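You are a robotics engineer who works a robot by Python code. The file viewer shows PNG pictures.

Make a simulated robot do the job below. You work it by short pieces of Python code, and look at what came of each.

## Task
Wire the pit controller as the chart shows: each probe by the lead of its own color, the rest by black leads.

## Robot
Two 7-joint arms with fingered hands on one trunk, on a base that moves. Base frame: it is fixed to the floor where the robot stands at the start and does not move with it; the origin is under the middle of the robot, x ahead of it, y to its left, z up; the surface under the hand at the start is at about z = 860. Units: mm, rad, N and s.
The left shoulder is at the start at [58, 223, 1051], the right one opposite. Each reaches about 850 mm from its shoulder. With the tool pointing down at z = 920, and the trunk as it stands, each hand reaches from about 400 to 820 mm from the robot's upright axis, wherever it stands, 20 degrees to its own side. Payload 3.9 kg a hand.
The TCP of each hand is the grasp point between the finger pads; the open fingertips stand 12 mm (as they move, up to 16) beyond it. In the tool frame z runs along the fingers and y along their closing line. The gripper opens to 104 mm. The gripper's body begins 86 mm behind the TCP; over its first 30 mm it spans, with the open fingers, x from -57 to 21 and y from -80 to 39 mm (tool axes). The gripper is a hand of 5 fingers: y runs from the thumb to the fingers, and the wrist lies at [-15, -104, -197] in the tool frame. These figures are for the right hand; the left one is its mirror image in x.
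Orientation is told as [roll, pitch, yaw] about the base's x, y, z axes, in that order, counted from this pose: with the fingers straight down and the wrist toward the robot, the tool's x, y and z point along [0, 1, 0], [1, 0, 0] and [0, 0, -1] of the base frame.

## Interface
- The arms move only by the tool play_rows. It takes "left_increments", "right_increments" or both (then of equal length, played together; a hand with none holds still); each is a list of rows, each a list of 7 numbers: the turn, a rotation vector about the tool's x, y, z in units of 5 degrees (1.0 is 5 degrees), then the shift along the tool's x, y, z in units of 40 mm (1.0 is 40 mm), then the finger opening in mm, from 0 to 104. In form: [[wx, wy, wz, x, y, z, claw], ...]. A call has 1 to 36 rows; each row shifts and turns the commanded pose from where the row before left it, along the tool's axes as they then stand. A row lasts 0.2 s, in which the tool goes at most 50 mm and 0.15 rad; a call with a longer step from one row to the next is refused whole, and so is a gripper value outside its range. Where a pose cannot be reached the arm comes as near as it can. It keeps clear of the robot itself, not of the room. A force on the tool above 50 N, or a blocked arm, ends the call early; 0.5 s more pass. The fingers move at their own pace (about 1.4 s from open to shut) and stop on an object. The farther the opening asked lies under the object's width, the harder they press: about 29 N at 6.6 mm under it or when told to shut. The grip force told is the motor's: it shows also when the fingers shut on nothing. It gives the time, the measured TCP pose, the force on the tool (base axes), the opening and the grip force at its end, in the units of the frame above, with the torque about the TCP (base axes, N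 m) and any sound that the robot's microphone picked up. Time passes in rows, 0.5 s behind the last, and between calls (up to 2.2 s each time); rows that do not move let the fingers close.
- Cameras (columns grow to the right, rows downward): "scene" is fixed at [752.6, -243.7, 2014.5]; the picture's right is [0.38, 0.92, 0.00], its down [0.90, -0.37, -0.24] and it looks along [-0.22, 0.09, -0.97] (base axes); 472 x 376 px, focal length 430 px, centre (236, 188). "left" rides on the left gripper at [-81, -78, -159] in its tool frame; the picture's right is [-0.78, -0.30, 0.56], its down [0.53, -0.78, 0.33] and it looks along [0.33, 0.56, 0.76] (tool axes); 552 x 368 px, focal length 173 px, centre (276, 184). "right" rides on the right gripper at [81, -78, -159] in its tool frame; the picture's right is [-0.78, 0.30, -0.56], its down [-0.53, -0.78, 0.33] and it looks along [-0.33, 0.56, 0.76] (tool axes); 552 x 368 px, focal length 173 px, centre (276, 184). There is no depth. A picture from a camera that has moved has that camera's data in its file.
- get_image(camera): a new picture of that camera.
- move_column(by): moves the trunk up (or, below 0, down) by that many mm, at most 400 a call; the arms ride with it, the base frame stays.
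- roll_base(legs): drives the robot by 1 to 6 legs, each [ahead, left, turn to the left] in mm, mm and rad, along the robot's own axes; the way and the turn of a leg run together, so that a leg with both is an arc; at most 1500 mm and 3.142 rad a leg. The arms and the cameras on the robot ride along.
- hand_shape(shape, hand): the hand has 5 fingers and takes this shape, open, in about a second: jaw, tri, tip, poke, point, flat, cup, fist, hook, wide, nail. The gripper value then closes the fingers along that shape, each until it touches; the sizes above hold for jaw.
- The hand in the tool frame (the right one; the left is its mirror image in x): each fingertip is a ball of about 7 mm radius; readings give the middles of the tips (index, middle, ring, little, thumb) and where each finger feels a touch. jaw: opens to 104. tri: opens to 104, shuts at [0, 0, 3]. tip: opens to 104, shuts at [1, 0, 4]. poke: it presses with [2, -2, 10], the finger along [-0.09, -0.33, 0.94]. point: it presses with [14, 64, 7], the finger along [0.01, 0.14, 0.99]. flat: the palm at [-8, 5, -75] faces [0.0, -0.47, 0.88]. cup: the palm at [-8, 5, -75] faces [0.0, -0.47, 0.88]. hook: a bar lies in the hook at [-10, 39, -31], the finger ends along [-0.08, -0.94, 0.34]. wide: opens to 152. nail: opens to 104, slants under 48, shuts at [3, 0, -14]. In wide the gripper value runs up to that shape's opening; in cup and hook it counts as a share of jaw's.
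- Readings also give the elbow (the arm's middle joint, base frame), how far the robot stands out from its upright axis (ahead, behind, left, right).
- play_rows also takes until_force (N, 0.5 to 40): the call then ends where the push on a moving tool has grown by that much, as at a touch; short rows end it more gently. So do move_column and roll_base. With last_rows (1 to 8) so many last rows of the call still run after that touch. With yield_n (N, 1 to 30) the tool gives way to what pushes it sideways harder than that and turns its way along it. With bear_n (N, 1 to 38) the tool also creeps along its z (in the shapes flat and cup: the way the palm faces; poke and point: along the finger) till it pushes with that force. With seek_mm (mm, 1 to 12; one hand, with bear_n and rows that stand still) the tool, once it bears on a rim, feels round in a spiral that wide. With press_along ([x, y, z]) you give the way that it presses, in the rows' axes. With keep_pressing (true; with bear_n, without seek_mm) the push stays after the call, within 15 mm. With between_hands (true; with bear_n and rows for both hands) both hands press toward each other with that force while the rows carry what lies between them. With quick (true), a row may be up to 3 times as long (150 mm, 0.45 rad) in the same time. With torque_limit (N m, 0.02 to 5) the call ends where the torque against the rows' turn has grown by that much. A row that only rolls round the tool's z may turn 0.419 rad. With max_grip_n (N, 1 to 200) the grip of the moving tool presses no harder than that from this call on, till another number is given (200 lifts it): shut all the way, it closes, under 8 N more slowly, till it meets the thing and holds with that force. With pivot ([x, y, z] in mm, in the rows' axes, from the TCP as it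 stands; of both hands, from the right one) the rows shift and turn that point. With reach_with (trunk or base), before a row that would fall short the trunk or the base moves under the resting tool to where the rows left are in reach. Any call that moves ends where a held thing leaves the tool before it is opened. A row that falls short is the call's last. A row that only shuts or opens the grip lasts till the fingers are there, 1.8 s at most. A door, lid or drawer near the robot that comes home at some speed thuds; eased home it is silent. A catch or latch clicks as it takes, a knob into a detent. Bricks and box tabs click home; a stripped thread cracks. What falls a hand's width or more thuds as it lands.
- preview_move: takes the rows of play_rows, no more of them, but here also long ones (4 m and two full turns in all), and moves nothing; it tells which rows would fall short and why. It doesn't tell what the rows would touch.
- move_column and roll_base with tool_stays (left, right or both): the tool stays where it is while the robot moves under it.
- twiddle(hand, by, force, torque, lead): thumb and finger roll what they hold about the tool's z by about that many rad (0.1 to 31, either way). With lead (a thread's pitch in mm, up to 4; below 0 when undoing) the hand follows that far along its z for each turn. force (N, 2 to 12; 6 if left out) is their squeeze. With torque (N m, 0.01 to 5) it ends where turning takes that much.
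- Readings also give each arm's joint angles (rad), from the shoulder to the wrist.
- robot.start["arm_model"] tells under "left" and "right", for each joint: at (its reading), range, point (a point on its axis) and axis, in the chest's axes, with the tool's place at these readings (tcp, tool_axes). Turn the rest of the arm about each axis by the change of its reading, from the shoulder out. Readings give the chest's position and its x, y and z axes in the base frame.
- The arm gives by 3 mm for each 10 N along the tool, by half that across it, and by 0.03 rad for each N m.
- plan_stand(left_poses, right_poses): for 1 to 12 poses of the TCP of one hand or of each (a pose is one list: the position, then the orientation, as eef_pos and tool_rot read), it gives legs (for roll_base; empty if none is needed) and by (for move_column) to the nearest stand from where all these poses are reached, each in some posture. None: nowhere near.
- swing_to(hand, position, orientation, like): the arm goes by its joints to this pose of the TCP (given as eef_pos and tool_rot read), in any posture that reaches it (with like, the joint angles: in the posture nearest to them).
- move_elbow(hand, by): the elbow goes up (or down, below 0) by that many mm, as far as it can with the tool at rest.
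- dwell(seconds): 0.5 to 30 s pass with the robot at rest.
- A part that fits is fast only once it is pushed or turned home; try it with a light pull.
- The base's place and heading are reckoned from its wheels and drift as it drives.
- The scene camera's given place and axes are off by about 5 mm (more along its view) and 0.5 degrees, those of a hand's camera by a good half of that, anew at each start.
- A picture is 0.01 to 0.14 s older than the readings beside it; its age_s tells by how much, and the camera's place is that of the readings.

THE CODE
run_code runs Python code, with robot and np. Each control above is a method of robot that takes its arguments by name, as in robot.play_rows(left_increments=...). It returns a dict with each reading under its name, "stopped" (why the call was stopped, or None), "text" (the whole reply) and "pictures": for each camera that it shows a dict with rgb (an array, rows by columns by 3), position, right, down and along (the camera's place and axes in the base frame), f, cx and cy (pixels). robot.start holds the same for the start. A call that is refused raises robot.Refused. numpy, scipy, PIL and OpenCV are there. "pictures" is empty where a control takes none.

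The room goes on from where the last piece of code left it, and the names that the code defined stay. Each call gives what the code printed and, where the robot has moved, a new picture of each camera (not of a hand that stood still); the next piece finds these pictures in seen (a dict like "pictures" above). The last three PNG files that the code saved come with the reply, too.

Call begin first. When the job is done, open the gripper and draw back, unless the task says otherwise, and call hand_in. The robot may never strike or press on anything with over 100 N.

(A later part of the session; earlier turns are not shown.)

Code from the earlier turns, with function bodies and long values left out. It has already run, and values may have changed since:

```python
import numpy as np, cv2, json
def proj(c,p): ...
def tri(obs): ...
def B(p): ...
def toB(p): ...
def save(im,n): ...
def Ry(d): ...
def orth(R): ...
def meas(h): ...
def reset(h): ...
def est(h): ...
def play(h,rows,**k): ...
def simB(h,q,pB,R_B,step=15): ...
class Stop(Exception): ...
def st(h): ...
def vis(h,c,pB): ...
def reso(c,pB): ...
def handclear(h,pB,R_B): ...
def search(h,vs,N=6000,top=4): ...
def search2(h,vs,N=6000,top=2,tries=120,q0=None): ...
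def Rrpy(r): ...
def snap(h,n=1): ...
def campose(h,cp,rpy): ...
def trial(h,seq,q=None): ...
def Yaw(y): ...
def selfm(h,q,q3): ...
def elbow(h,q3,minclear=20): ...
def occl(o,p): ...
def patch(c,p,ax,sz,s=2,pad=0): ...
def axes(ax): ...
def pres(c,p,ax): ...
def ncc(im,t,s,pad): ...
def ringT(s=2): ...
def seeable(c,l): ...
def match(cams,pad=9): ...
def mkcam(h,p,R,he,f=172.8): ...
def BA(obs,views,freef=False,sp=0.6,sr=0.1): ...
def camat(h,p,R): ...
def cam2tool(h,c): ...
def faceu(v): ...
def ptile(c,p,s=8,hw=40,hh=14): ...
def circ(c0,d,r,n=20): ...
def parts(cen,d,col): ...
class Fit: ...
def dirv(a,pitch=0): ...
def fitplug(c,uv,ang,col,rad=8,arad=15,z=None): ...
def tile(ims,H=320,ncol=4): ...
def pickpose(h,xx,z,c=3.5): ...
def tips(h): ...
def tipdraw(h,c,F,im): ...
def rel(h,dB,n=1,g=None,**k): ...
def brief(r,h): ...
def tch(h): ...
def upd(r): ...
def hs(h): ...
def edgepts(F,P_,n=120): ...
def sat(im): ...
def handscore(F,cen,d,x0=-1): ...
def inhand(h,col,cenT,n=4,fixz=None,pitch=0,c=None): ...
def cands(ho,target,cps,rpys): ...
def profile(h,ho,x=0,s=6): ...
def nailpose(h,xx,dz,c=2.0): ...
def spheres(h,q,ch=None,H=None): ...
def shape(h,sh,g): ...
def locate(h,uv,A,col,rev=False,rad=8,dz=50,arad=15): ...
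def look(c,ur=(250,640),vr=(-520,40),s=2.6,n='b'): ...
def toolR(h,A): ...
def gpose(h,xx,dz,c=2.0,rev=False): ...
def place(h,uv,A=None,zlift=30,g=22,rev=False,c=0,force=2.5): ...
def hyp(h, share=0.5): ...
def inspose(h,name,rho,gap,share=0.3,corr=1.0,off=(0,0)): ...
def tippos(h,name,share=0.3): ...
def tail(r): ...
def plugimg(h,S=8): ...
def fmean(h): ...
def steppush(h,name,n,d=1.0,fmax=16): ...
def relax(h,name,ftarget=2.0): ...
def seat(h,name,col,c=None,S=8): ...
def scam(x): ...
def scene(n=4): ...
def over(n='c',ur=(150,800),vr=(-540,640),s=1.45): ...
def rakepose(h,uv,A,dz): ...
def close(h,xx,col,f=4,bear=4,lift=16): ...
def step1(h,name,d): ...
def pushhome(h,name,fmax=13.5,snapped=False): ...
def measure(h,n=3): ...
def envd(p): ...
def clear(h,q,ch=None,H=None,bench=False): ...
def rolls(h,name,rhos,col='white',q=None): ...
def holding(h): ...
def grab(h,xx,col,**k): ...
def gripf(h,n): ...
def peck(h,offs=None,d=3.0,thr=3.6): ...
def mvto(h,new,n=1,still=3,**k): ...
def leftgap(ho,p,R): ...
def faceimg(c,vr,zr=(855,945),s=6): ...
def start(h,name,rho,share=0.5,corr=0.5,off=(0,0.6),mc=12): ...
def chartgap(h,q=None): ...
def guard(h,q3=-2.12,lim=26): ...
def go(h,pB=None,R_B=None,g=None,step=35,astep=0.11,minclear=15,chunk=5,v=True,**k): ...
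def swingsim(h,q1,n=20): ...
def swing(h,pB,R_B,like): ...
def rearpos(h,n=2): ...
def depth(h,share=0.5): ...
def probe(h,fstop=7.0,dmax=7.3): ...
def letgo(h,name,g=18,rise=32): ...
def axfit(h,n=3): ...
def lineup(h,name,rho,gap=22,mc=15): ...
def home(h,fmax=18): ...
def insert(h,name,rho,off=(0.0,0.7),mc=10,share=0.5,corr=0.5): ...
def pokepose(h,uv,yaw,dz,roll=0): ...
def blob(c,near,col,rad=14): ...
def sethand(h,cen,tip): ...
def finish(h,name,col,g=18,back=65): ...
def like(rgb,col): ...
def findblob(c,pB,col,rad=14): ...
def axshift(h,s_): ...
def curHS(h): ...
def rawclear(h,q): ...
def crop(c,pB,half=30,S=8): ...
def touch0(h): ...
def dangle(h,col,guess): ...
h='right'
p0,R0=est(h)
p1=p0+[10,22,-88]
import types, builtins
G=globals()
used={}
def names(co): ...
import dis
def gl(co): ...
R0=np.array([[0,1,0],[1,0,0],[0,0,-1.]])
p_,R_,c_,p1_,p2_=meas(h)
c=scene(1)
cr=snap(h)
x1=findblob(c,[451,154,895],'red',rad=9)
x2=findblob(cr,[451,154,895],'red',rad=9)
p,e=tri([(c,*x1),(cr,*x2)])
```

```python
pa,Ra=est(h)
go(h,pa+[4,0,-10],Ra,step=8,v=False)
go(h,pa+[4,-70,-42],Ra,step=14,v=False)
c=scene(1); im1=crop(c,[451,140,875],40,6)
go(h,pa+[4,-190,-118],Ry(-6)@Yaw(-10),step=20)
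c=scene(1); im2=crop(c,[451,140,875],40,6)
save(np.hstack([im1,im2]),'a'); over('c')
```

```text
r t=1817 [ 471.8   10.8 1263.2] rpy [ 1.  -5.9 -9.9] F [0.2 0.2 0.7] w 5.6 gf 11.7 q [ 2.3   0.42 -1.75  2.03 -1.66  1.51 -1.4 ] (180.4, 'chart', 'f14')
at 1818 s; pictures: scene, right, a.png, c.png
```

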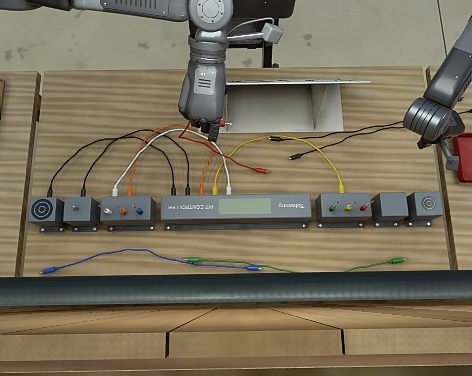

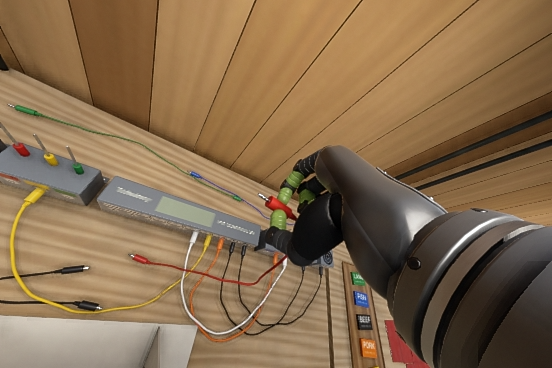

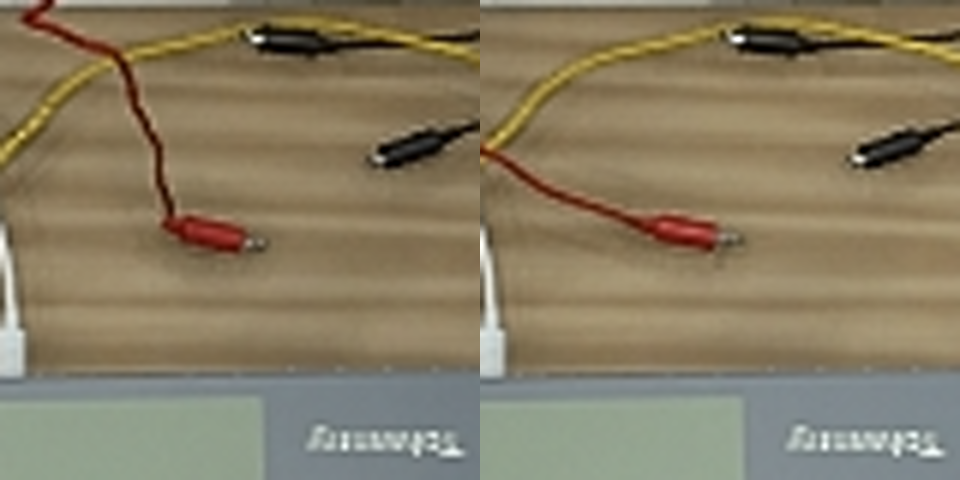

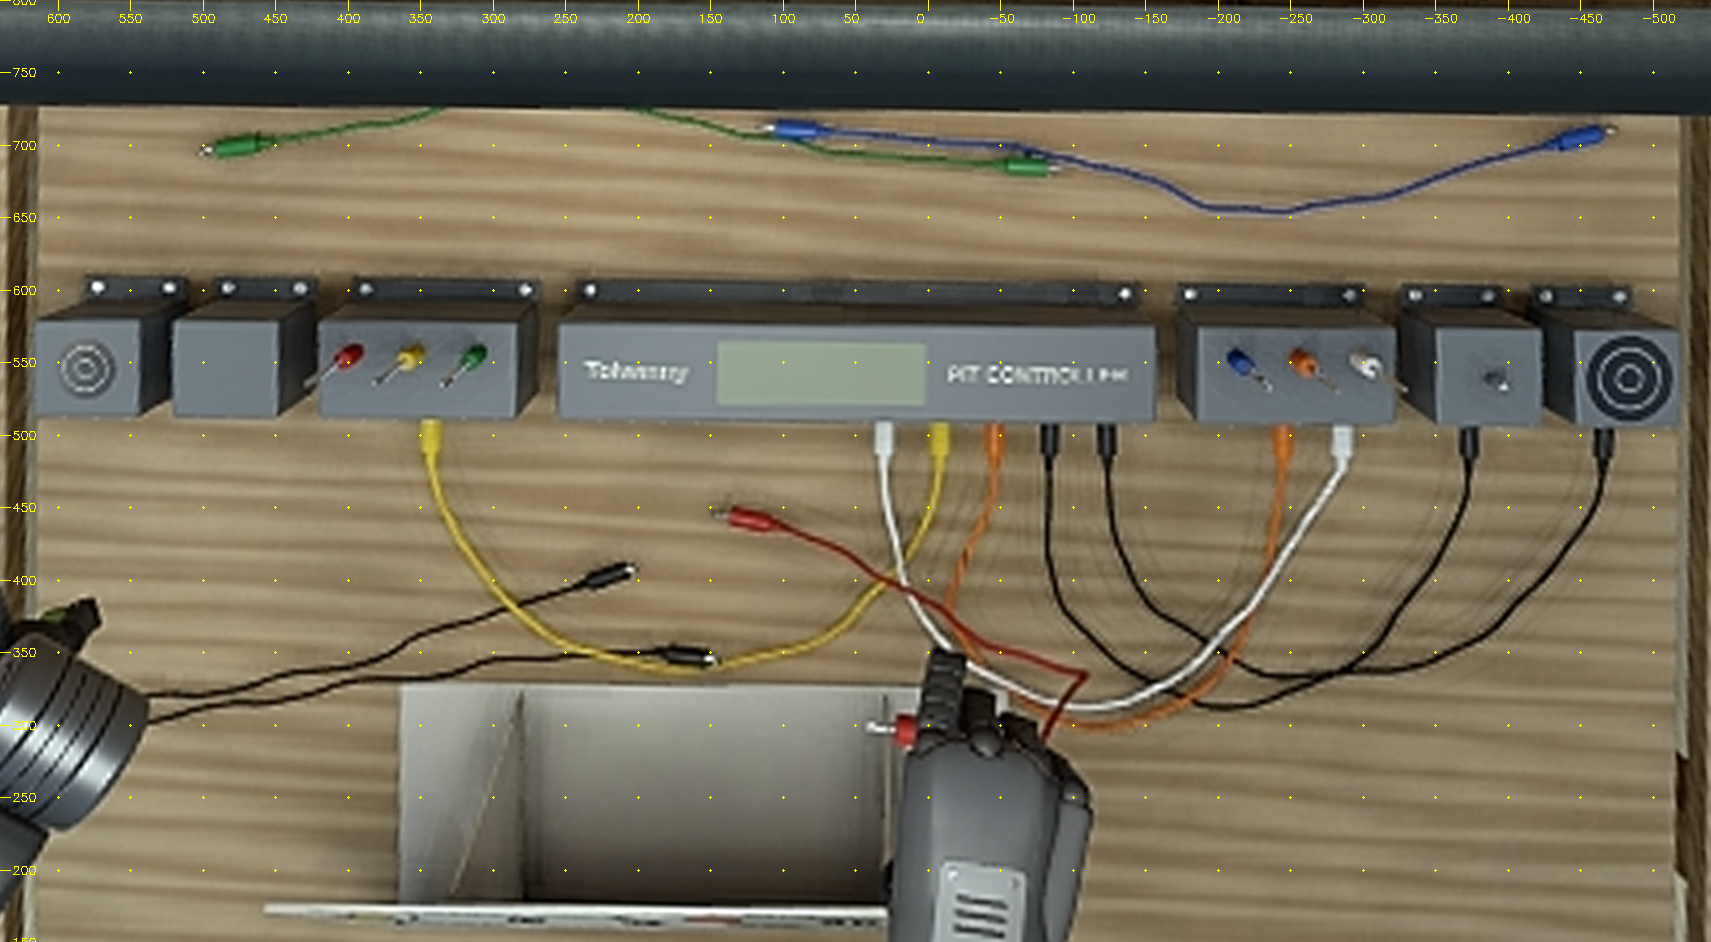

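```python
q=trial(h,[([455,-180,1150],Yaw(-35)),([440,-255,1030],Yaw(-55))])
go(h,[455,-180,1150],Yaw(-35),step=25)
go(h,[440,-255,1030],Yaw(-55),step=25)
over('c')
reset('left'); 
q=trial('left',[([440,400,1060],Yaw(135)),([445,200,1040],Yaw(165)),gpose('left',np.r_[442,123,80],50,18),gpose('left',np.r_[442,123,80],0,3)])
```

```text
r [ 455 -180 1150] [  0.   0. -35.] True (135.5, 'chart', 'f14') 0.22 [ 2.21  0.89 -2.03  2.29 -1.85  1.58 -1.2 ] sees [67] [-280] res 0.16
r [ 440 -255 1030] [  0.   0. -55.] True (95.6, 'probe', 'f2') 0.2 [ 1.98  0.99 -2.25  2.28 -2.13  1.58 -0.86] sees [-82] [-459] res 0.25
r t=1821 [ 454.8 -181.2 1149.7] rpy [  0.   -0.1 -35.1] F [-0.   0.9 -0.7] w 5.7 gf 11.8 q [ 2.23  0.89 -2.03  2.3  -1.84  1.59 -1.19] (148.6, 'chart', 'f16') 
r t=1824 [ 440.1 -253.1 1029.7] rpy [ -0.2  -0.  -54.9] F [ 0.2  0.3 -0.2] w 5.7 gf 11.9 q [ 1.95  0.99 -2.21  2.29 -2.13  1.61 -0.85] (97.7, 'probe', 'f2') 
l [ 440  400 1060] [  0.   0. 135.] True (64.4, 'chart', 'f9') 0.11 [ 1.94  0.86 -2.14  1.77 -1.36  1.9   0.03] sees [553] [291] res 0.07
l [ 445  200 1040] [  0.   0. 165.] True (64.5, 'chart', 'f9') 0.12 [ 1.78  0.43 -2.    1.53 -0.92  1.72  0.73] sees [461] [29] res 0.04
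l [438. 103. 904.] [  0.   0. 170.] True (51.9, 'dev', 'f16') 0.32 [ 1.49  0.13 -2.05  1.23 -0.98  1.51  0.79] sees [216] [29] res 0.00
l [441. 117. 854.] [  0.   0. 170.] True (24.5, 'table', 'f0') 0.48 [ 1.39  0.12 -2.09  1.14 -1.02  1.47  0.71] sees [216] [104] res 0.08
at 1824 s; pictures: scene, right, c.png
```

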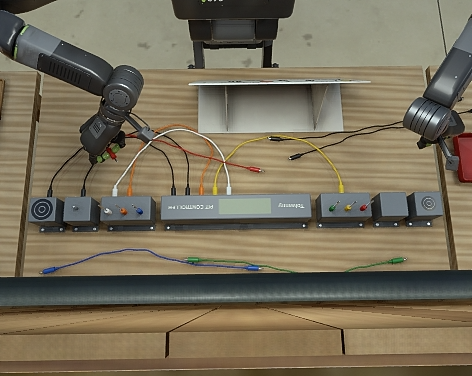

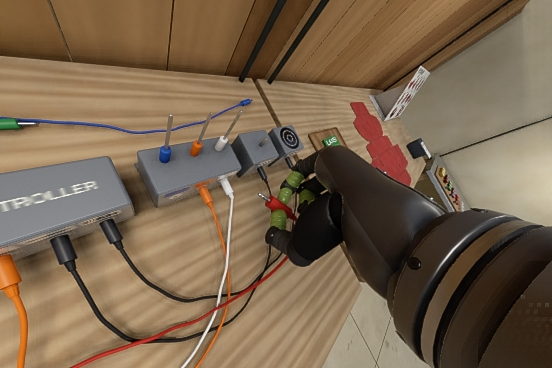

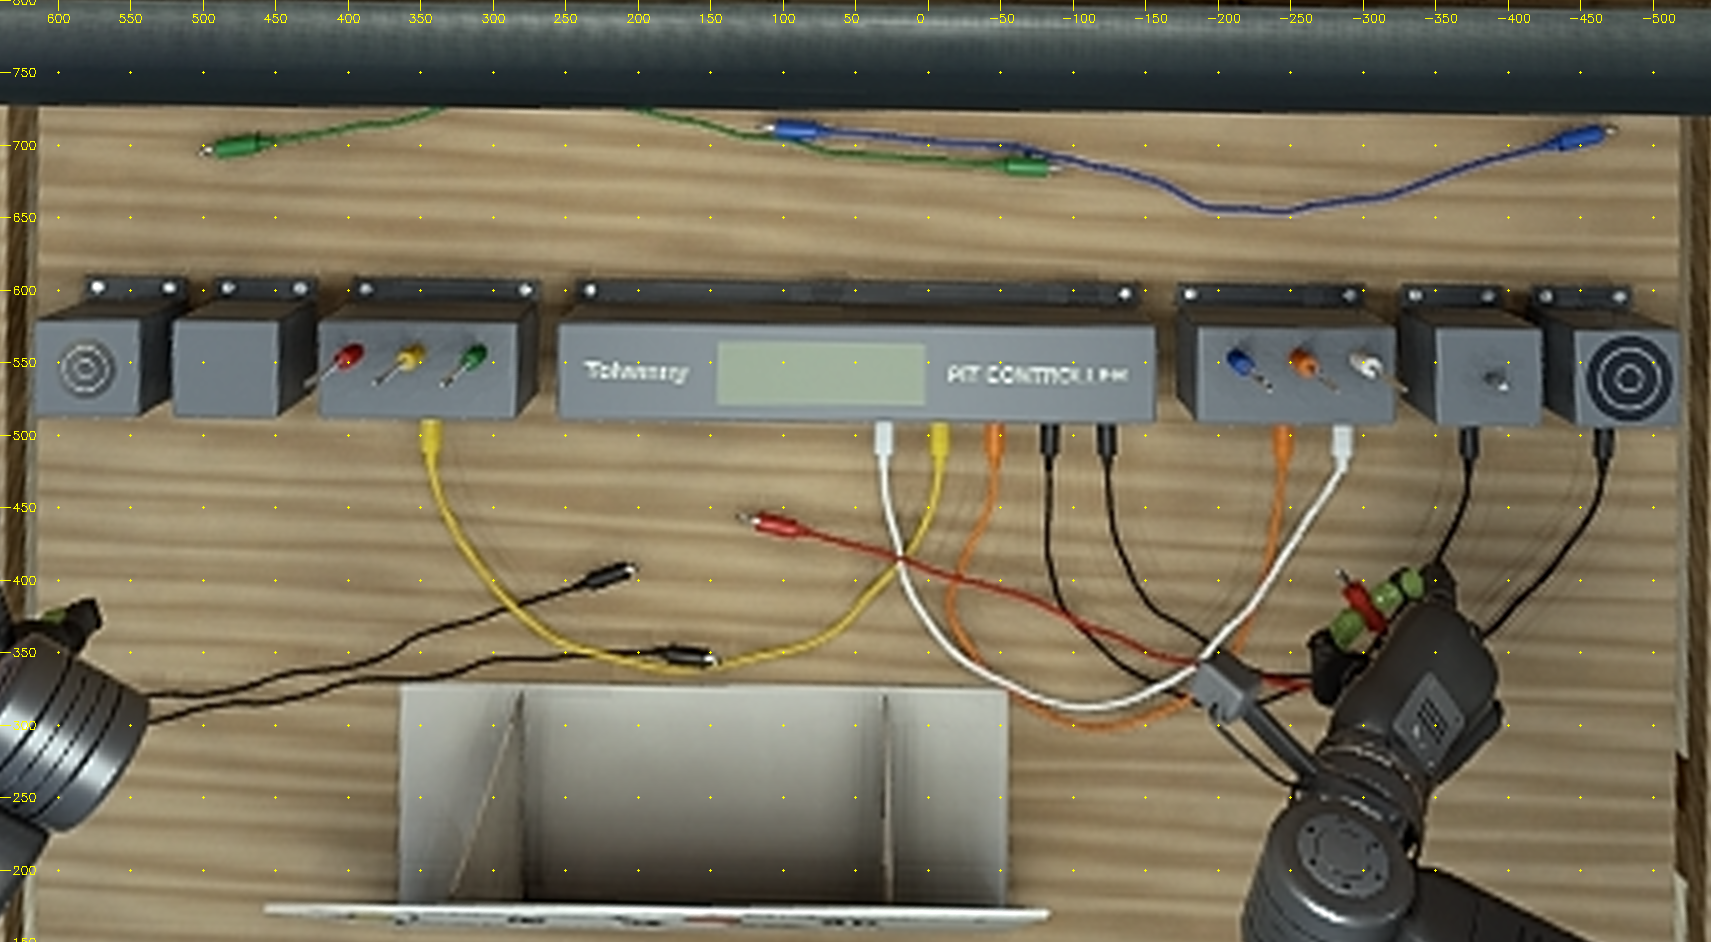

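```python
cr=snap('right',2); save(cv2.resize(cr['rgb'][220:368,100:320],None,fx=5,fy=5,interpolation=cv2.INTER_CUBIC),'b')
h='left'; reset(h)
go(h,[440,400,1060],Yaw(135),v=False); go(h,[445,200,1040],Yaw(165))
xx,im=locate(h,[438,105],78,'red'); save(im,'a')
```

```text
l t=1829 [ 444.3  200.5 1042. ] rpy [  0.1  -0.2 165. ] F [-0.6 -0.1  0.3] w 21.8 gf 0.0 q [ 1.79  0.45 -2.    1.55 -0.92  1.72  0.73] (78.2, 'chart', 'f8') 
  plug [439.1 102.9  77.8] score 0.52
at 1830 s; pictures: scene, left, b.png, a.png
```

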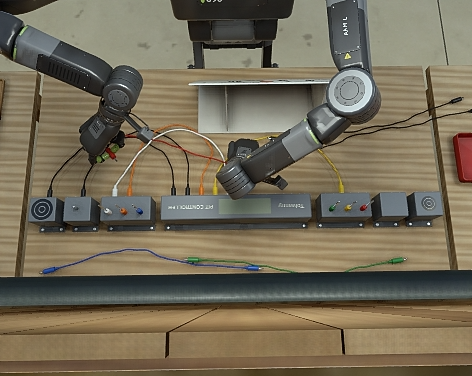

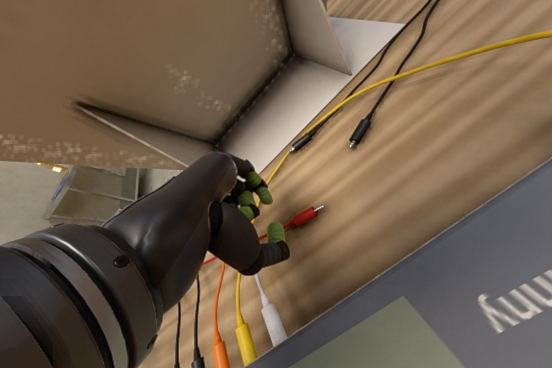

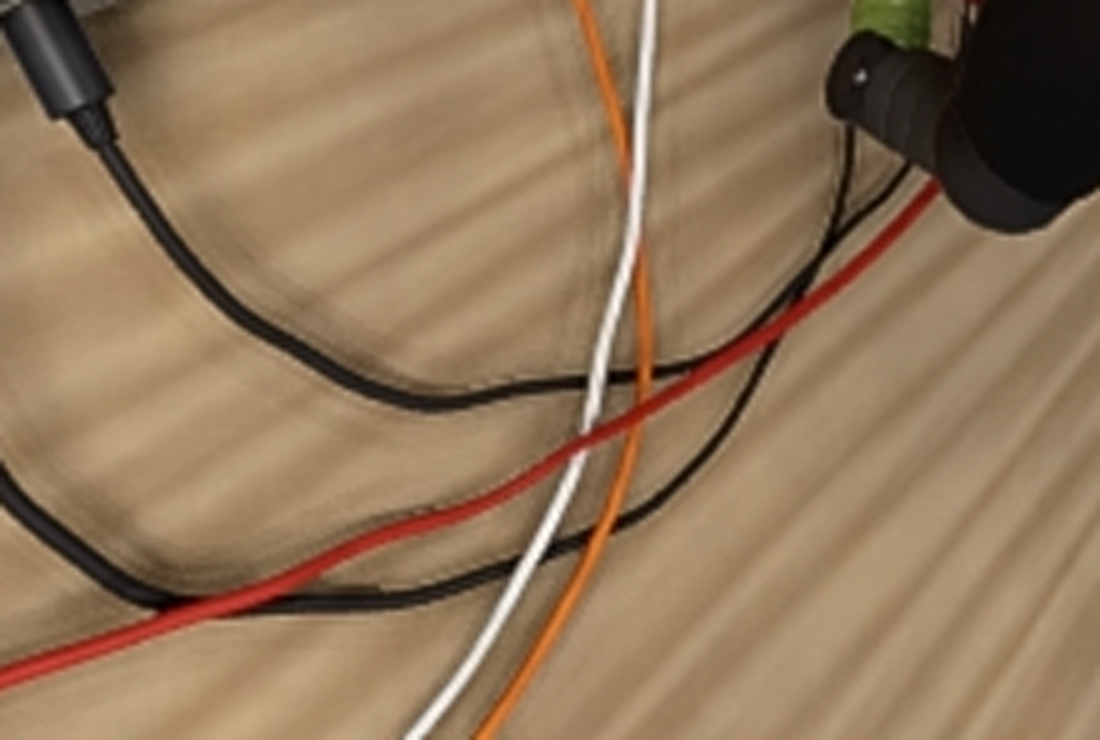

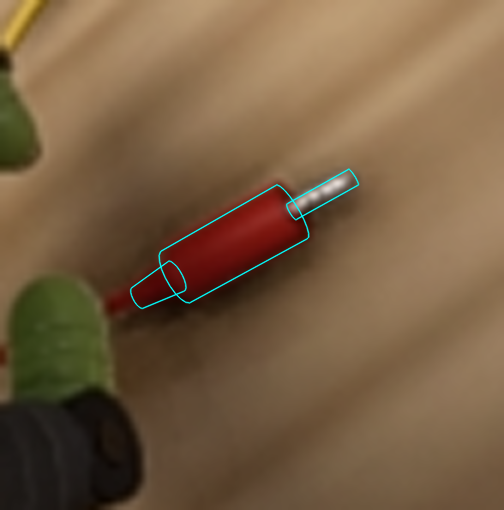

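```python
grab(h,xx,'red',c=3,mc=7); gripf(h,12)
pa,Ra=est(h); go(h,pa+[0,0,50],Ra,step=20); measure(h); save(axfit(h),'a')
```

```text
l t=1834 [438.3  97.2 854.1] rpy [  0.    0.1 167.9] F [-1.2 -0.6 -0.1] w 21.2 gf 0.1 q [ 1.39  0.08 -2.08  1.13 -1.04  1.48  0.72] (25.6, 'table', 'f0') stopped in row 6 (left hand): the force on the tool changed by as much as was asked; the commanded pose now lies on the row's line, as far along as the tool got
    tips [[-2.0, 18.3, -12.8], [-3.3, -18.6, -15.3]] touch [[-5.8, 13.9, -5.8], None, None, None, None] mean None {}
    tips [[-4.3, 9.4, -13.5], [-3.4, -12.8, -16.1]] touch [[-5.2, 7.7, -10.6], None, None, None, [-3.2, -6.9, -15.3]] mean [ 0.1 -0.1  1.3] {}
l t=1838 [439.   96.8 865.2] rpy [ -0.   0. 168.] F [ 0.1 -0.7  0. ] w 6.7 gf 4.6 q [ 1.4   0.09 -2.07  1.15 -1.03  1.49  0.73] (34.6, 'table', 'f0') 
    tips [[-2.9, 10.3, -12.8], [-3.4, -12.8, -16.1]] touch [[-3.0, 4.7, -13.1], None, None, None, [-2.5, -6.1, -16.0]] mean None {}
l t=1840 [439.   96.7 914.4] rpy [ -0.    0.1 168. ] F [ 0.6 -0.3 -0.3] w 6.3 gf 11.5 q [ 1.5   0.13 -2.03  1.26 -0.99  1.53  0.79] (56.7, 'dev', 'f15') 
  inhand [ -5.64  -1.99 -14.19] yaw -2.4 tip [-33.61  -3.16 -14.19] score 1.36
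  inhand [ -5.48  -1.98 -14.19] yaw -2.7 tip [-33.45  -3.27 -14.19] score 1.37
  inhand [ -5.88  -1.89 -14.19] yaw -2.9 tip [-33.84  -3.33 -14.19] score 1.36
  touch [[-3.9, 4.0, -14.0], [-3.4, -8.1, -15.2]] tips [[-4.0, 10.0, -14.1], [-3.4, -12.8, -16.1]] za -13.6 zb -14.6 -> [ -5.7  -2.  -14.2]
  axial shift 1.0 cen [ -6.7  -2.  -14.2] tip [-34.7  -3.3 -14.2]
at 1841 s; pictures: scene, left, a.png
```

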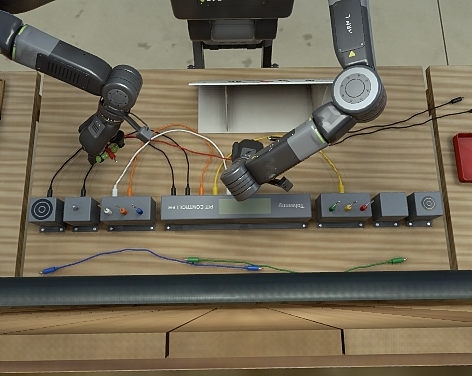

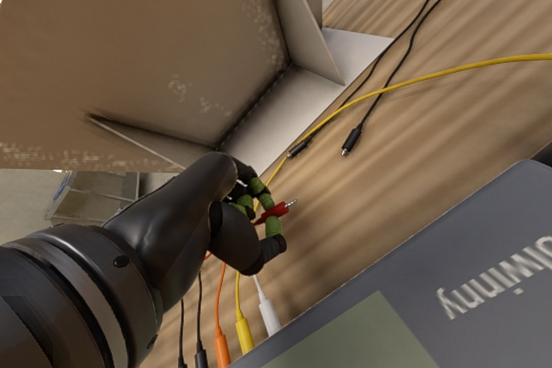

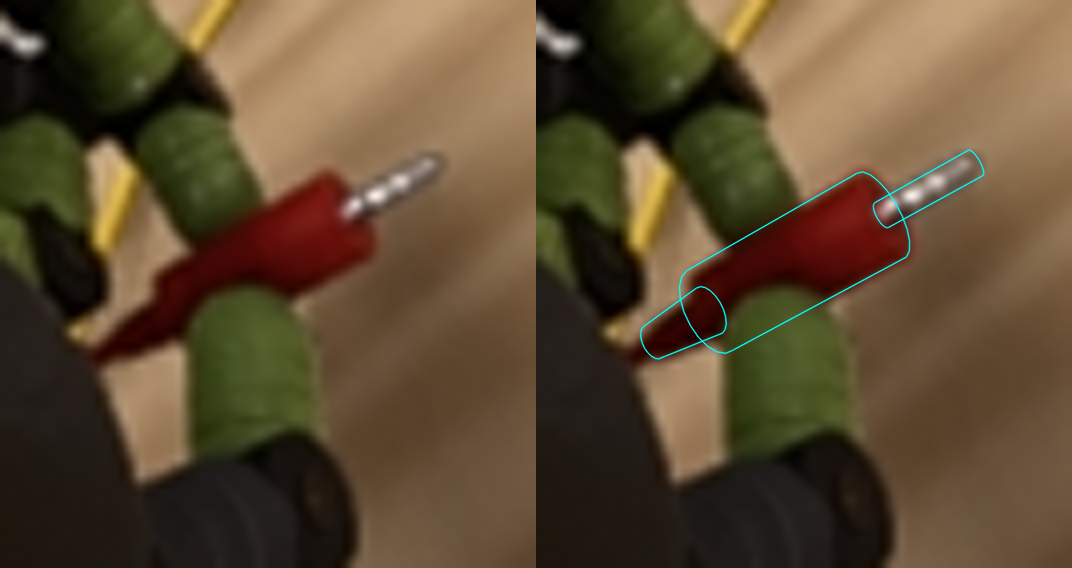

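```python
h='left'; go(h,[440,85,990],Yaw(165),step=20)
h='right'; reset(h)
for uv,A in (((285,-320),-10),((290,-340),10),((280,-300),-20)):
    q=trial(h,[([350,uv[1]+20,980],Yaw(A-90)),gpose(h,np.r_[uv,A],7,0)])
```

```text
l t=1843 [440.1  85.3 989.4] rpy [ -0.1   0.  164.8] F [0.  0.4 0. ] w 6.3 gf 11.9 q [ 1.63  0.13 -1.96  1.33 -0.93  1.64  0.83] (93.0, 'chart', 'f9') 
r [ 350 -300  980] [   0.    0. -100.] True (93.3, 'chart', 'wrist') 0.2 [ 1.78  1.05 -2.22  2.29 -1.9   1.8  -0.13] sees [-240] [-459] res 0.61
r [ 282. -320.  861.] [   0.    0. -100.] True (31.5, 'table', 'f0') 0.17 [ 1.46  1.04 -2.4   2.25 -2.26  1.59  0.06] sees [] [] res 0.00
r [ 350 -320  980] [  0.   0. -80.] True (105.5, 'chart', 'wrist') 0.11 [ 1.84  1.2  -2.32  2.4  -2.19  1.74 -0.48] sees [-240] [-459] res 0.62
r [ 287. -340.  861.] [  0.   0. -80.] True (31.5, 'table', 'f0') 0.06 [ 1.5   1.16 -2.51  2.31 -2.58  1.55 -0.23] sees [] [] res 0.00
r [ 350 -280  980] [   0.    0. -110.] True (83.9, 'chart', 'wrist') 0.2 [ 1.74  0.97 -2.16  2.23 -1.75  1.81  0.05] sees [-198] [-459] res 0.65
r [ 277. -299.  861.] [   0.    0. -110.] True (31.5, 'table', 'f0') 0.23 [ 1.44  0.98 -2.34  2.22 -2.1   1.6   0.23] sees [] [] res 0.00
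at 1843 s; pictures: scene, left
```

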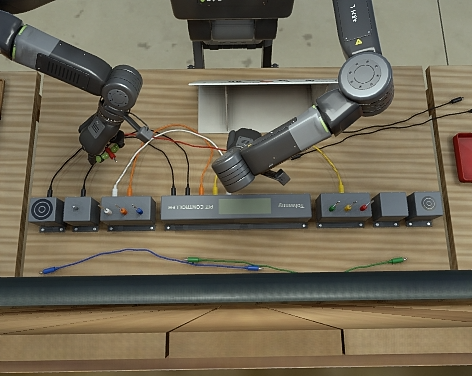

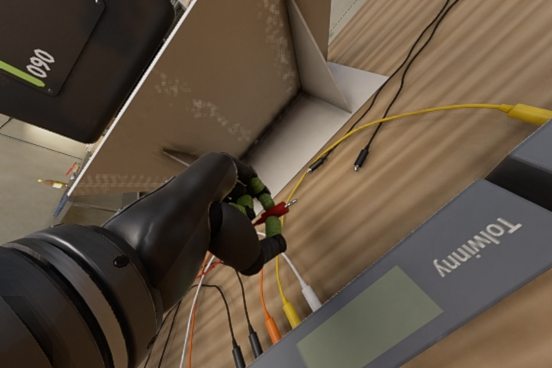

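```python
h='right'
go(h,[360,-275,980],Yaw(-110),step=25)
go(h,*gpose(h,np.r_[283,-295,-28],35,0),step=25)
place(h,[283,-295],-28,zlift=40)
go(h,[320,-380,1020],Yaw(-100),step=30)
over('c')
```

```text
r t=1846 [ 360.3 -274.7  979.6] rpy [   0.1   -0.1 -110. ] F [ 1.1 -0.2 -1.2] w 5.6 gf 12.2 q [ 1.73  0.94 -2.14  2.2  -1.74  1.81  0.05] (86.3, 'chart', 'wrist') 
r t=1848 [ 280.  -294.4  888.8] rpy [  -0.2   -0.  -117.9] F [-0.4 -0.4  0.1] w 5.6 gf 12.5 q [ 1.48  1.02 -2.26  2.25 -1.96  1.66  0.28] (61.2, 'table', 'f0') 
r t=1850 [ 280.2 -292.9  855.8] rpy [   0.1    0.2 -117.9] F [0.1 0.4 0.2] w 5.6 gf 12.4 q [ 1.34  0.99 -2.2   2.17 -2.03  1.63  0.28] (27.5, 'table', 'f0') stopped in row 5 (right hand): the force on the tool changed by as much as was asked; the commanded pose now lies on the row's line, as far along as the tool got
    tips [[3.5, 18.0, -13.8], [0.8, -19.8, -15.1]] touch None mean None {}
r t=1855 [ 319.8 -380.9 1018.9] rpy [   0.1   -0.  -100.3] F [ 0.2 -0.7 -0.4] w 21.8 gf 0.0 q [ 1.78  1.47 -2.05  2.37 -2.06  1.94 -0.5 ] (183.0, 'chart', 'wrist')
at 1855 s; pictures: scene, right, c.png
```

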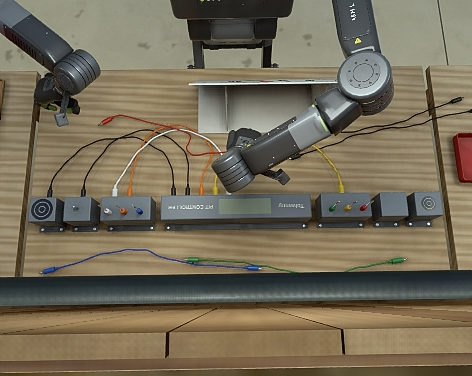

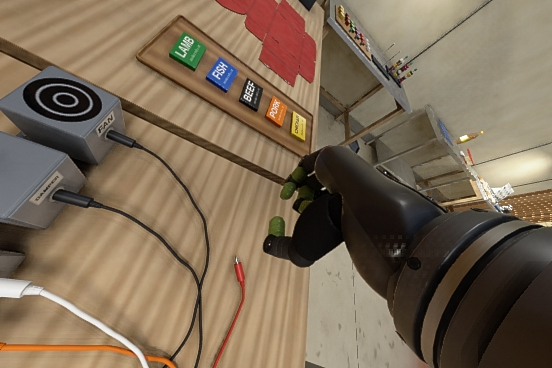

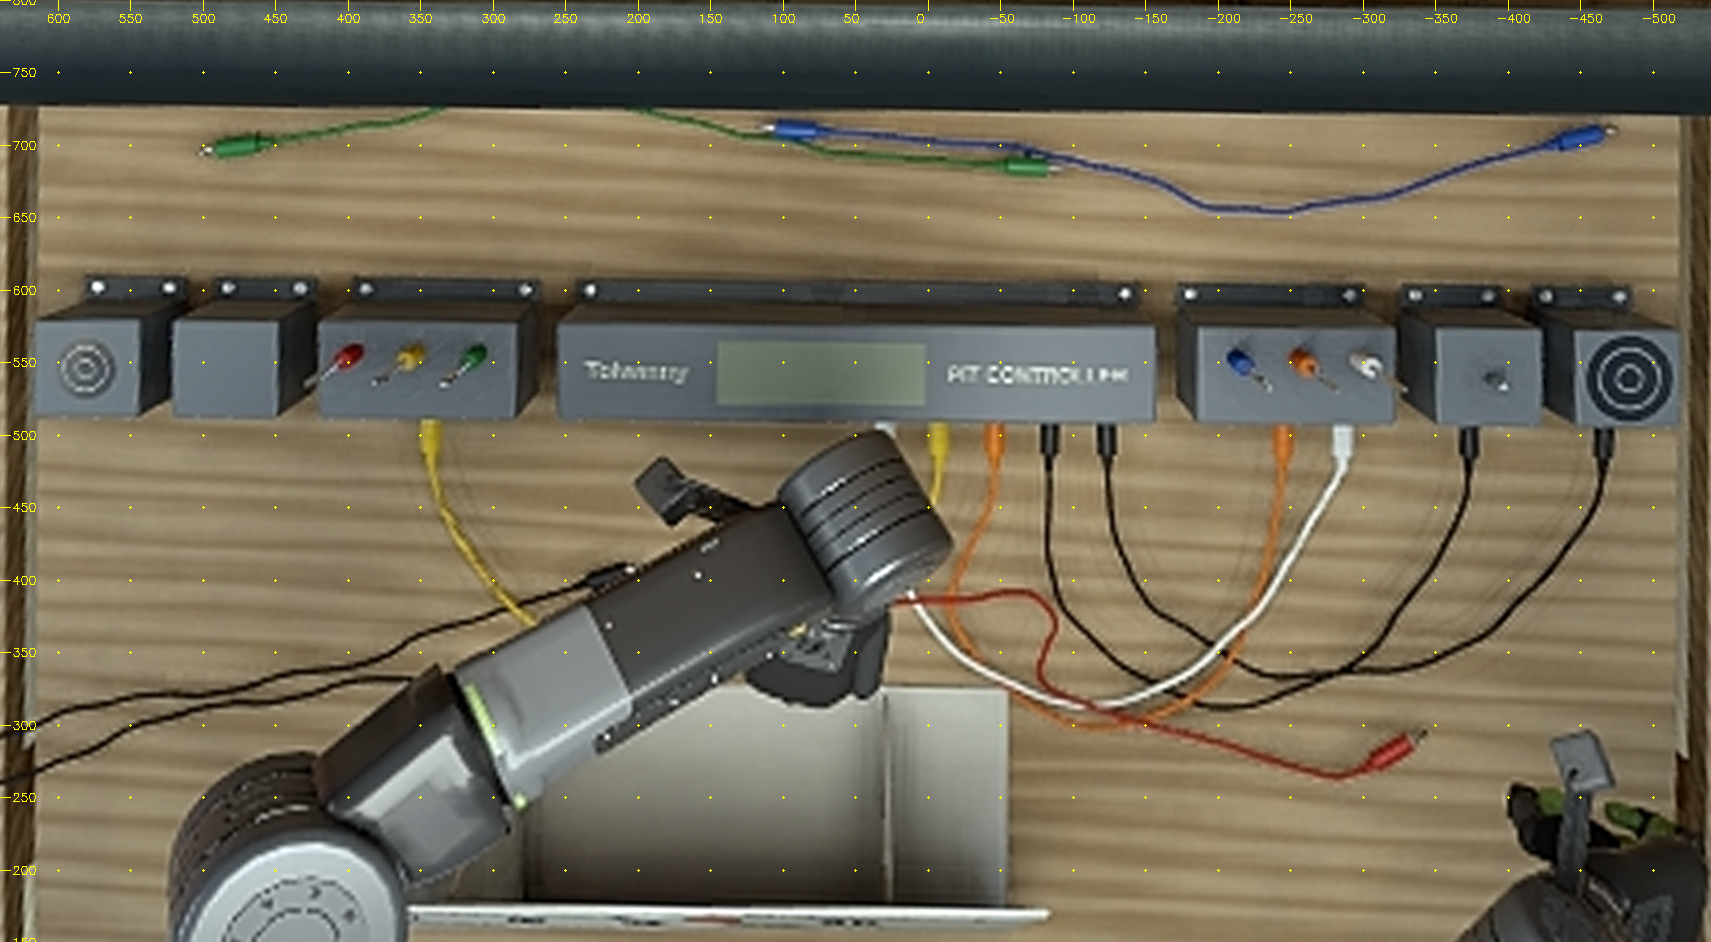

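```python
h='left'; reset(h)
seq=[([455,90,1120],Yaw(125)),([475,60,1250],Yaw(75)),([475,40,1380],Ry(-15)@Yaw(35)),([470,60,1490],Ry(-25)@Yaw(15)),([465,455,1490],Ry(-25)@Yaw(15)),([465,455,1380],Ry(-20)@Yaw(15)),([465,380,1340],Ry(-15)@Yaw(15)),([465,260,1260],Ry(-10)@Yaw(25)),([455,140,1100],Yaw(70)),([470,90,950],Yaw(90))]
q=trial(h,seq)
```

```text
l [ 455   90 1120] [  0.   0. 125.] True (73.0, 'chart', 'f9') 0.02 [ 1.87  0.06 -1.86  1.39 -1.03  1.99  0.31] sees [553] [-44] res 0.08
l [ 475   60 1250] [ 0.  0. 75.] True (96.2, 'chart', 'f12') 0.0 [ 2.21 -0.   -1.83  1.43 -1.23  2.   -0.58] sees [553] [-198] res 0.01
l [ 475   40 1380] [ -9. -12.  36.] True (199.8, 'chart', 'upper') 0.01 [ 2.45  0.12 -1.66  1.62 -1.54  1.84 -1.14] sees [333] [-280] res 0.09
l [ 470   60 1490] [ -7. -24.  16.] True (215.2, 'chart', 'upper') 0.18 [ 2.57  0.27 -1.56  1.61 -1.67  1.72 -1.58] sees [553] [-240] res 0.14
l [ 465  455 1490] [ -7. -24.  16.] True (217.3, 'chart', 'upper') 0.29 [ 2.59  1.23 -1.57  1.73 -1.73  1.61 -2.42] sees [553] [179] res 0.13
l [ 465  455 1380] [ -5. -19.  16.] True (215.1, 'chart', 'upper') 0.4 [ 2.48  1.41 -1.64  2.   -1.77  1.54 -2.33] sees [553] [142] res 0.15
l [ 465  380 1340] [ -4. -14.  16.] True (212.6, 'chart', 'upper') 0.38 [ 2.43  1.29 -1.68  2.14 -1.76  1.57 -2.07] sees [553] [67] res 0.15
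l [ 465  260 1260] [-4. -9. 25.] True (173.9, 'chart', 'f14') 0.24 [ 2.29  0.91 -1.76  2.27 -1.8   1.67 -1.4 ] sees [461] [-44] res 0.15
l [ 455  140 1100] [ 0.  0. 70.] True (92.9, 'chart', 'f13') 0.14 [ 1.92  0.26 -1.89  1.9  -1.54  1.86 -0.37] sees [553] [-82] res 0.06
l [470  90 950] [ 0.  0. 90.] True (65.8, 'dev', 'f0') 0.16 [ 1.59  0.   -2.02  1.48 -1.57  1.76 -0.11] sees [553] [-44] res 0.17
at 1855 s; pictures: none, as the robot has not moved
```

```python
seq=[([455,110,1060],Yaw(130)),([465,130,1110],Yaw(75)),([470,110,1220],Ry(-8)@Yaw(35)),([470,60,1370],Ry(-20)@Yaw(15)),([470,60,1500],Ry(-25)@Yaw(12))]
q=trial(h,seq)
for p_,R_ in seq[:3]: go(h,p_,R_,step=25)
hs(h); over('c')
```

```text
l [ 455  110 1060] [  0.   0. 130.] True (75.3, 'chart', 'f9') 0.13 [ 1.78  0.11 -1.94  1.43 -1.07  1.87  0.37] sees [553] [-8] res 0.11
l [ 465  130 1110] [ 0.  0. 75.] True (78.1, 'chart', 'f9') 0.1 [ 1.95  0.21 -1.9   1.8  -1.47  1.87 -0.35] sees [553] [-82] res 0.01
l [ 470  110 1220] [-5. -7. 35.] True (107.9, 'chart', 'f13') 0.14 [ 2.17  0.34 -1.76  2.03 -1.69  1.77 -0.91] sees [216] [-119] res 0.12
l [ 470   60 1370] [ -5. -19.  16.] True (165.6, 'chart', 'f14') 0.24 [ 2.39  0.3  -1.58  1.9  -1.73  1.72 -1.33] sees [553] [-240] res 0.15
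l [ 470   60 1500] [ -6. -24.  13.] True (212.8, 'chart', 'upper') 0.26 [ 2.53  0.27 -1.5   1.59 -1.7   1.74 -1.66] sees [553] [-240] res 0.14
l t=1856 [ 455.2  109.9 1062. ] rpy [  0.   -0.1 129.9] F [-0.3  0.1  0.6] w 6.3 gf 12.1 q [ 1.78  0.11 -1.93  1.43 -1.07  1.89  0.37] (76.3, 'chart', 'f9') 
l t=1859 [ 464.2  130.6 1109.3] rpy [-0.1  0.1 75. ] F [-0.6  0.7 -0.5] w 6.3 gf 11.9 q [ 1.99  0.2  -1.94  1.82 -1.44  1.82 -0.34] (101.9, 'chart', 'f13') 
l t=1862 [ 470.3  111.  1219.8] rpy [-4.6 -6.5 35.4] F [ 0.1  0.3 -0.1] w 6.3 gf 12.0 q [ 2.26  0.32 -1.84  2.04 -1.64  1.68 -0.89] (153.0, 'chart', 'f14') 
    tips [[-4.0, 10.0, -14.1], [-3.4, -12.8, -16.1]] touch [[-4.2, 3.8, -14.0], None, None, None, [-2.9, -7.8, -15.0]] mean None {}
at 1863 s; pictures: scene, left, c.png
```

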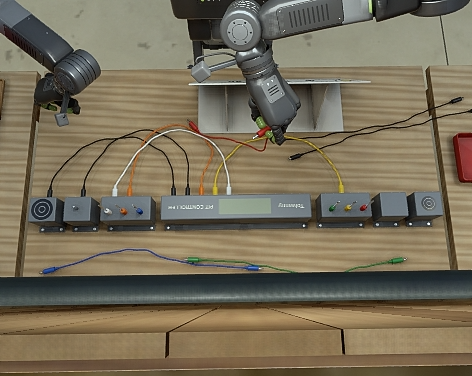

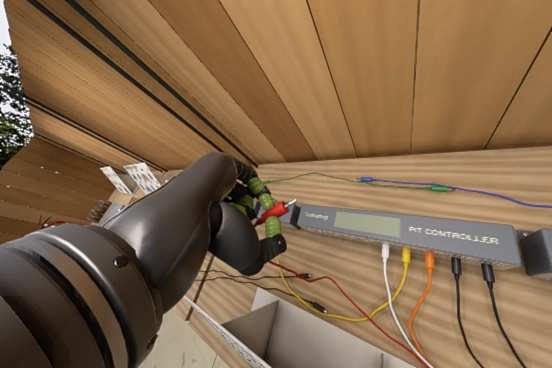

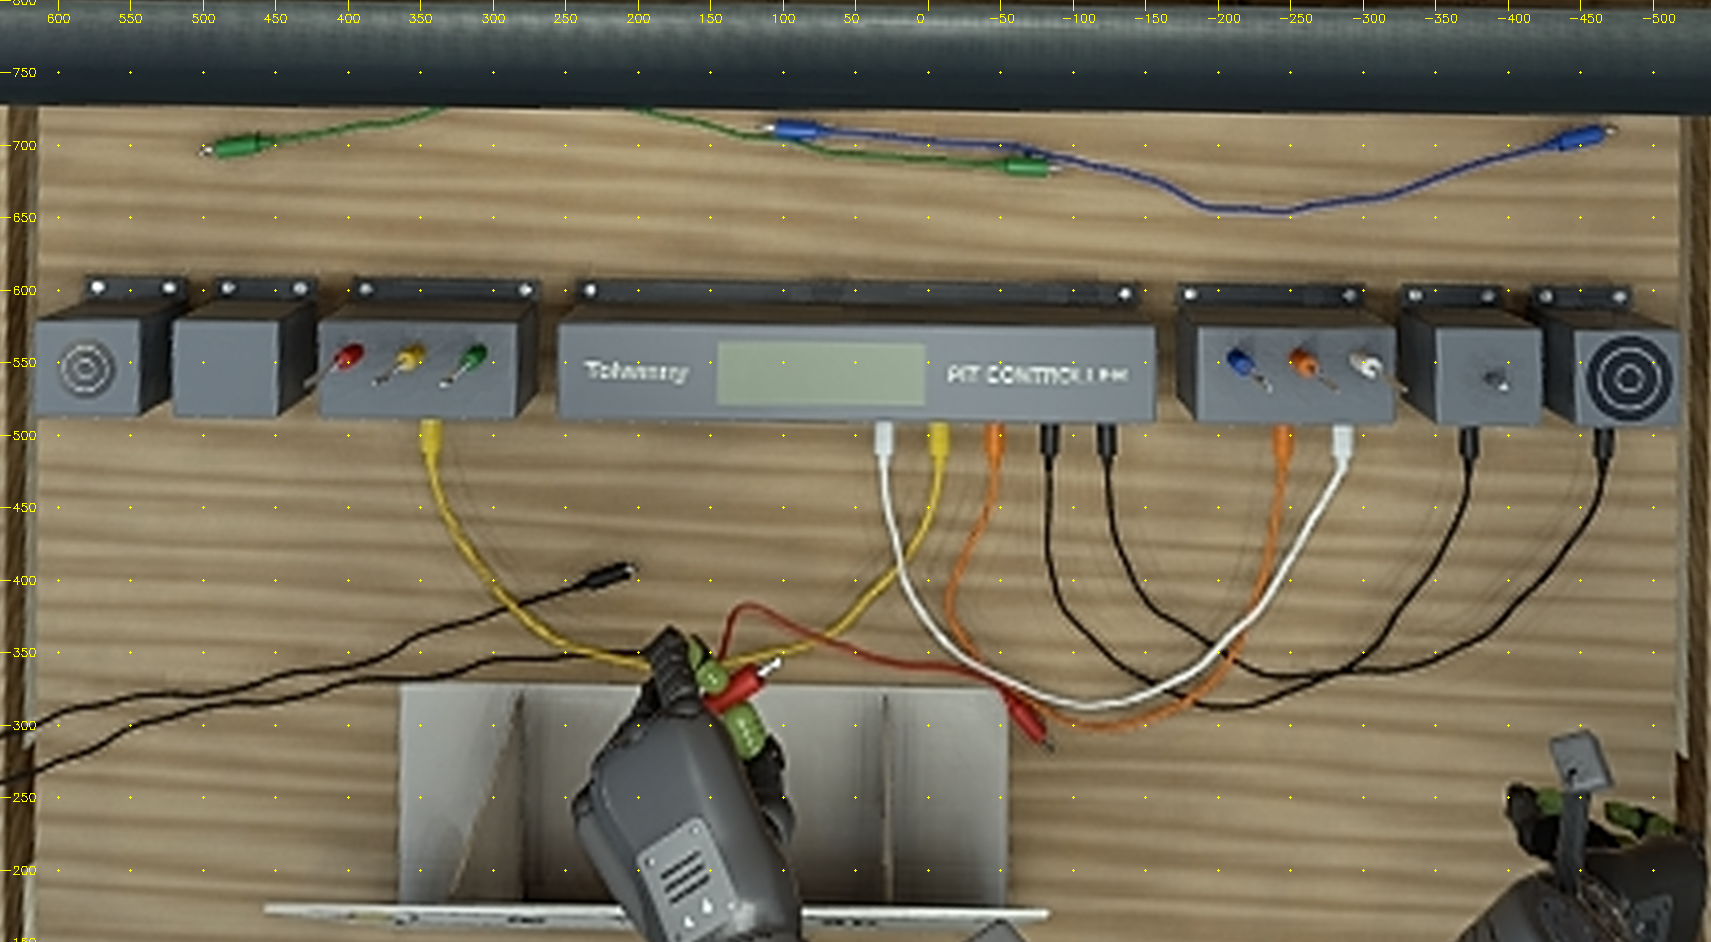

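```python
go(h,[478,20,1320],Ry(-18)@Yaw(18),step=18); hs(h)
go(h,[475,30,1420],Ry(-23)@Yaw(14),step=14); hs(h)
go(h,[470,60,1500],Ry(-25)@Yaw(12),step=16); hs(h)
upd(robot.dwell(seconds=2))
c=scene(1); cr=snap(h); save(np.hstack([cv2.resize(c['rgb'][60:260,170:370],None,fx=3.68,fy=3.68,interpolation=cv2.INTER_CUBIC),cv2.resize(cr['rgb'],None,fx=2,fy=2,interpolation=cv2.INTER_CUBIC)]),'a')
```

```text
l t=1865 [ 477.6   19.6 1319.9] rpy [ -5.8 -17.1  18.9] F [0.1 0.8 0.5] w 6.3 gf 12.3 q [ 2.4   0.15 -1.71  1.85 -1.69  1.64 -1.17] (212.9, 'chart', 'upper') 
    tips [[-4.0, 10.0, -14.1], [-3.4, -12.8, -16.1]] touch [[-3.9, 3.8, -14.0], None, None, None, [-3.0, -7.9, -15.5]] mean None {}
l t=1868 [ 475.    29.1 1419.7] rpy [ -5.9 -22.3  15.1] F [-0.1  0.2 -1.2] w 6.3 gf 11.8 q [ 2.51  0.21 -1.62  1.73 -1.68  1.66 -1.42] (217.9, 'chart', 'upper') 
    tips [[-4.0, 10.0, -14.1], [-3.4, -12.8, -16.1]] touch [[-2.8, 4.3, -14.2], None, None, None, [-2.8, -8.9, -15.6]] mean None {}
l t=1870 [ 469.8   59.7 1500.7] rpy [ -5.5 -24.5  13.2] F [ 0.6 -0.7  0. ] w 4.9 gf 12.3 q [ 2.6   0.28 -1.58  1.59 -1.64  1.68 -1.65] (218.0, 'chart', 'upper') 
    tips [[-5.9, 8.2, -13.1], [-2.3, -12.3, -15.2]] touch [[-5.0, 4.3, -12.2], None, None, None, [-2.7, -7.8, -15.5]] mean None {}
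at 1872 s; pictures: scene, left, a.png
```

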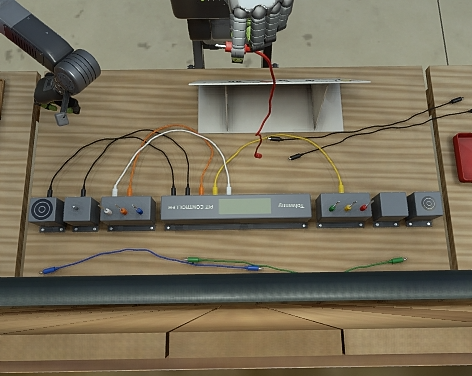

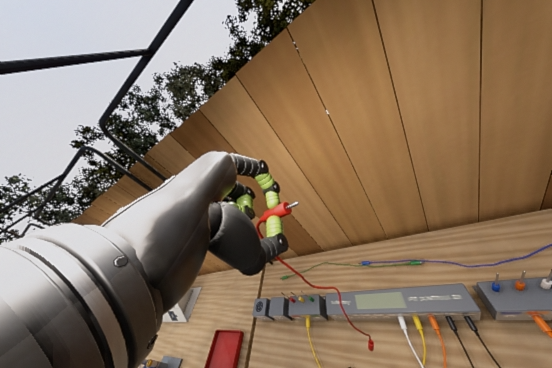

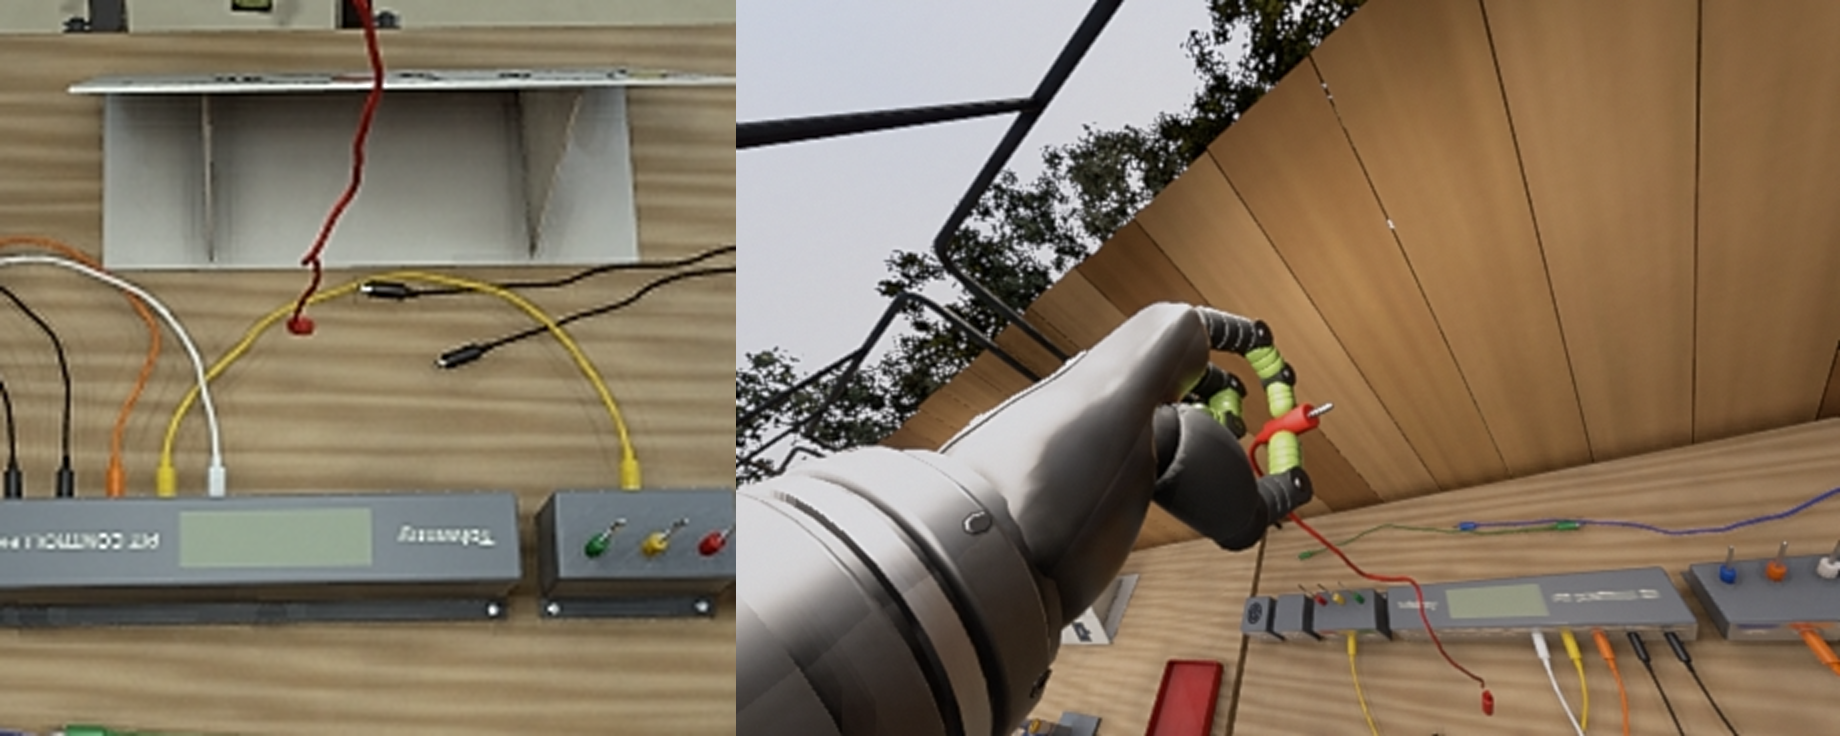

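```python
def dangle(h,guess,col,n=3,rad=13):
    Pp=[]
    for i in range(n):
        c=scene(1); cr=snap(h); x1=findblob(c,guess,col,rad=rad); x2=findblob(cr,guess,col,rad=rad); p,e=tri([(c,*x1),(cr,*x2)]); Pp.append(toB(p)); print('  ',toB(p).round(),np.round(e,1))
    m=np.mean(Pp,0)
    def cp(c):
        im=c['rgb'].copy(); z=proj(c,B(m)); x,y=int(z[0]),int(z[1]); im=np.pad(im,((40,40),(40,40),(0,0))); return cv2.resize(im[y:y+80,x:x+80],(480,480),interpolation=cv2.INTER_CUBIC)
    save(np.hstack([cp(c),cp(cr)]),'a'); return m
m=dangle(h,[435,100,1000],'red')
off=m-est(h)[0]; print(off)
```

```text
[438. 102. 982.] [1.2 1.2]
   [417.  91. 991.] [0.8 0.8]
   [ 413.   83. 1018.] [0.1 0.1]
[ -47.15   32.23 -503.67]
at 1874 s; pictures: a.png
```

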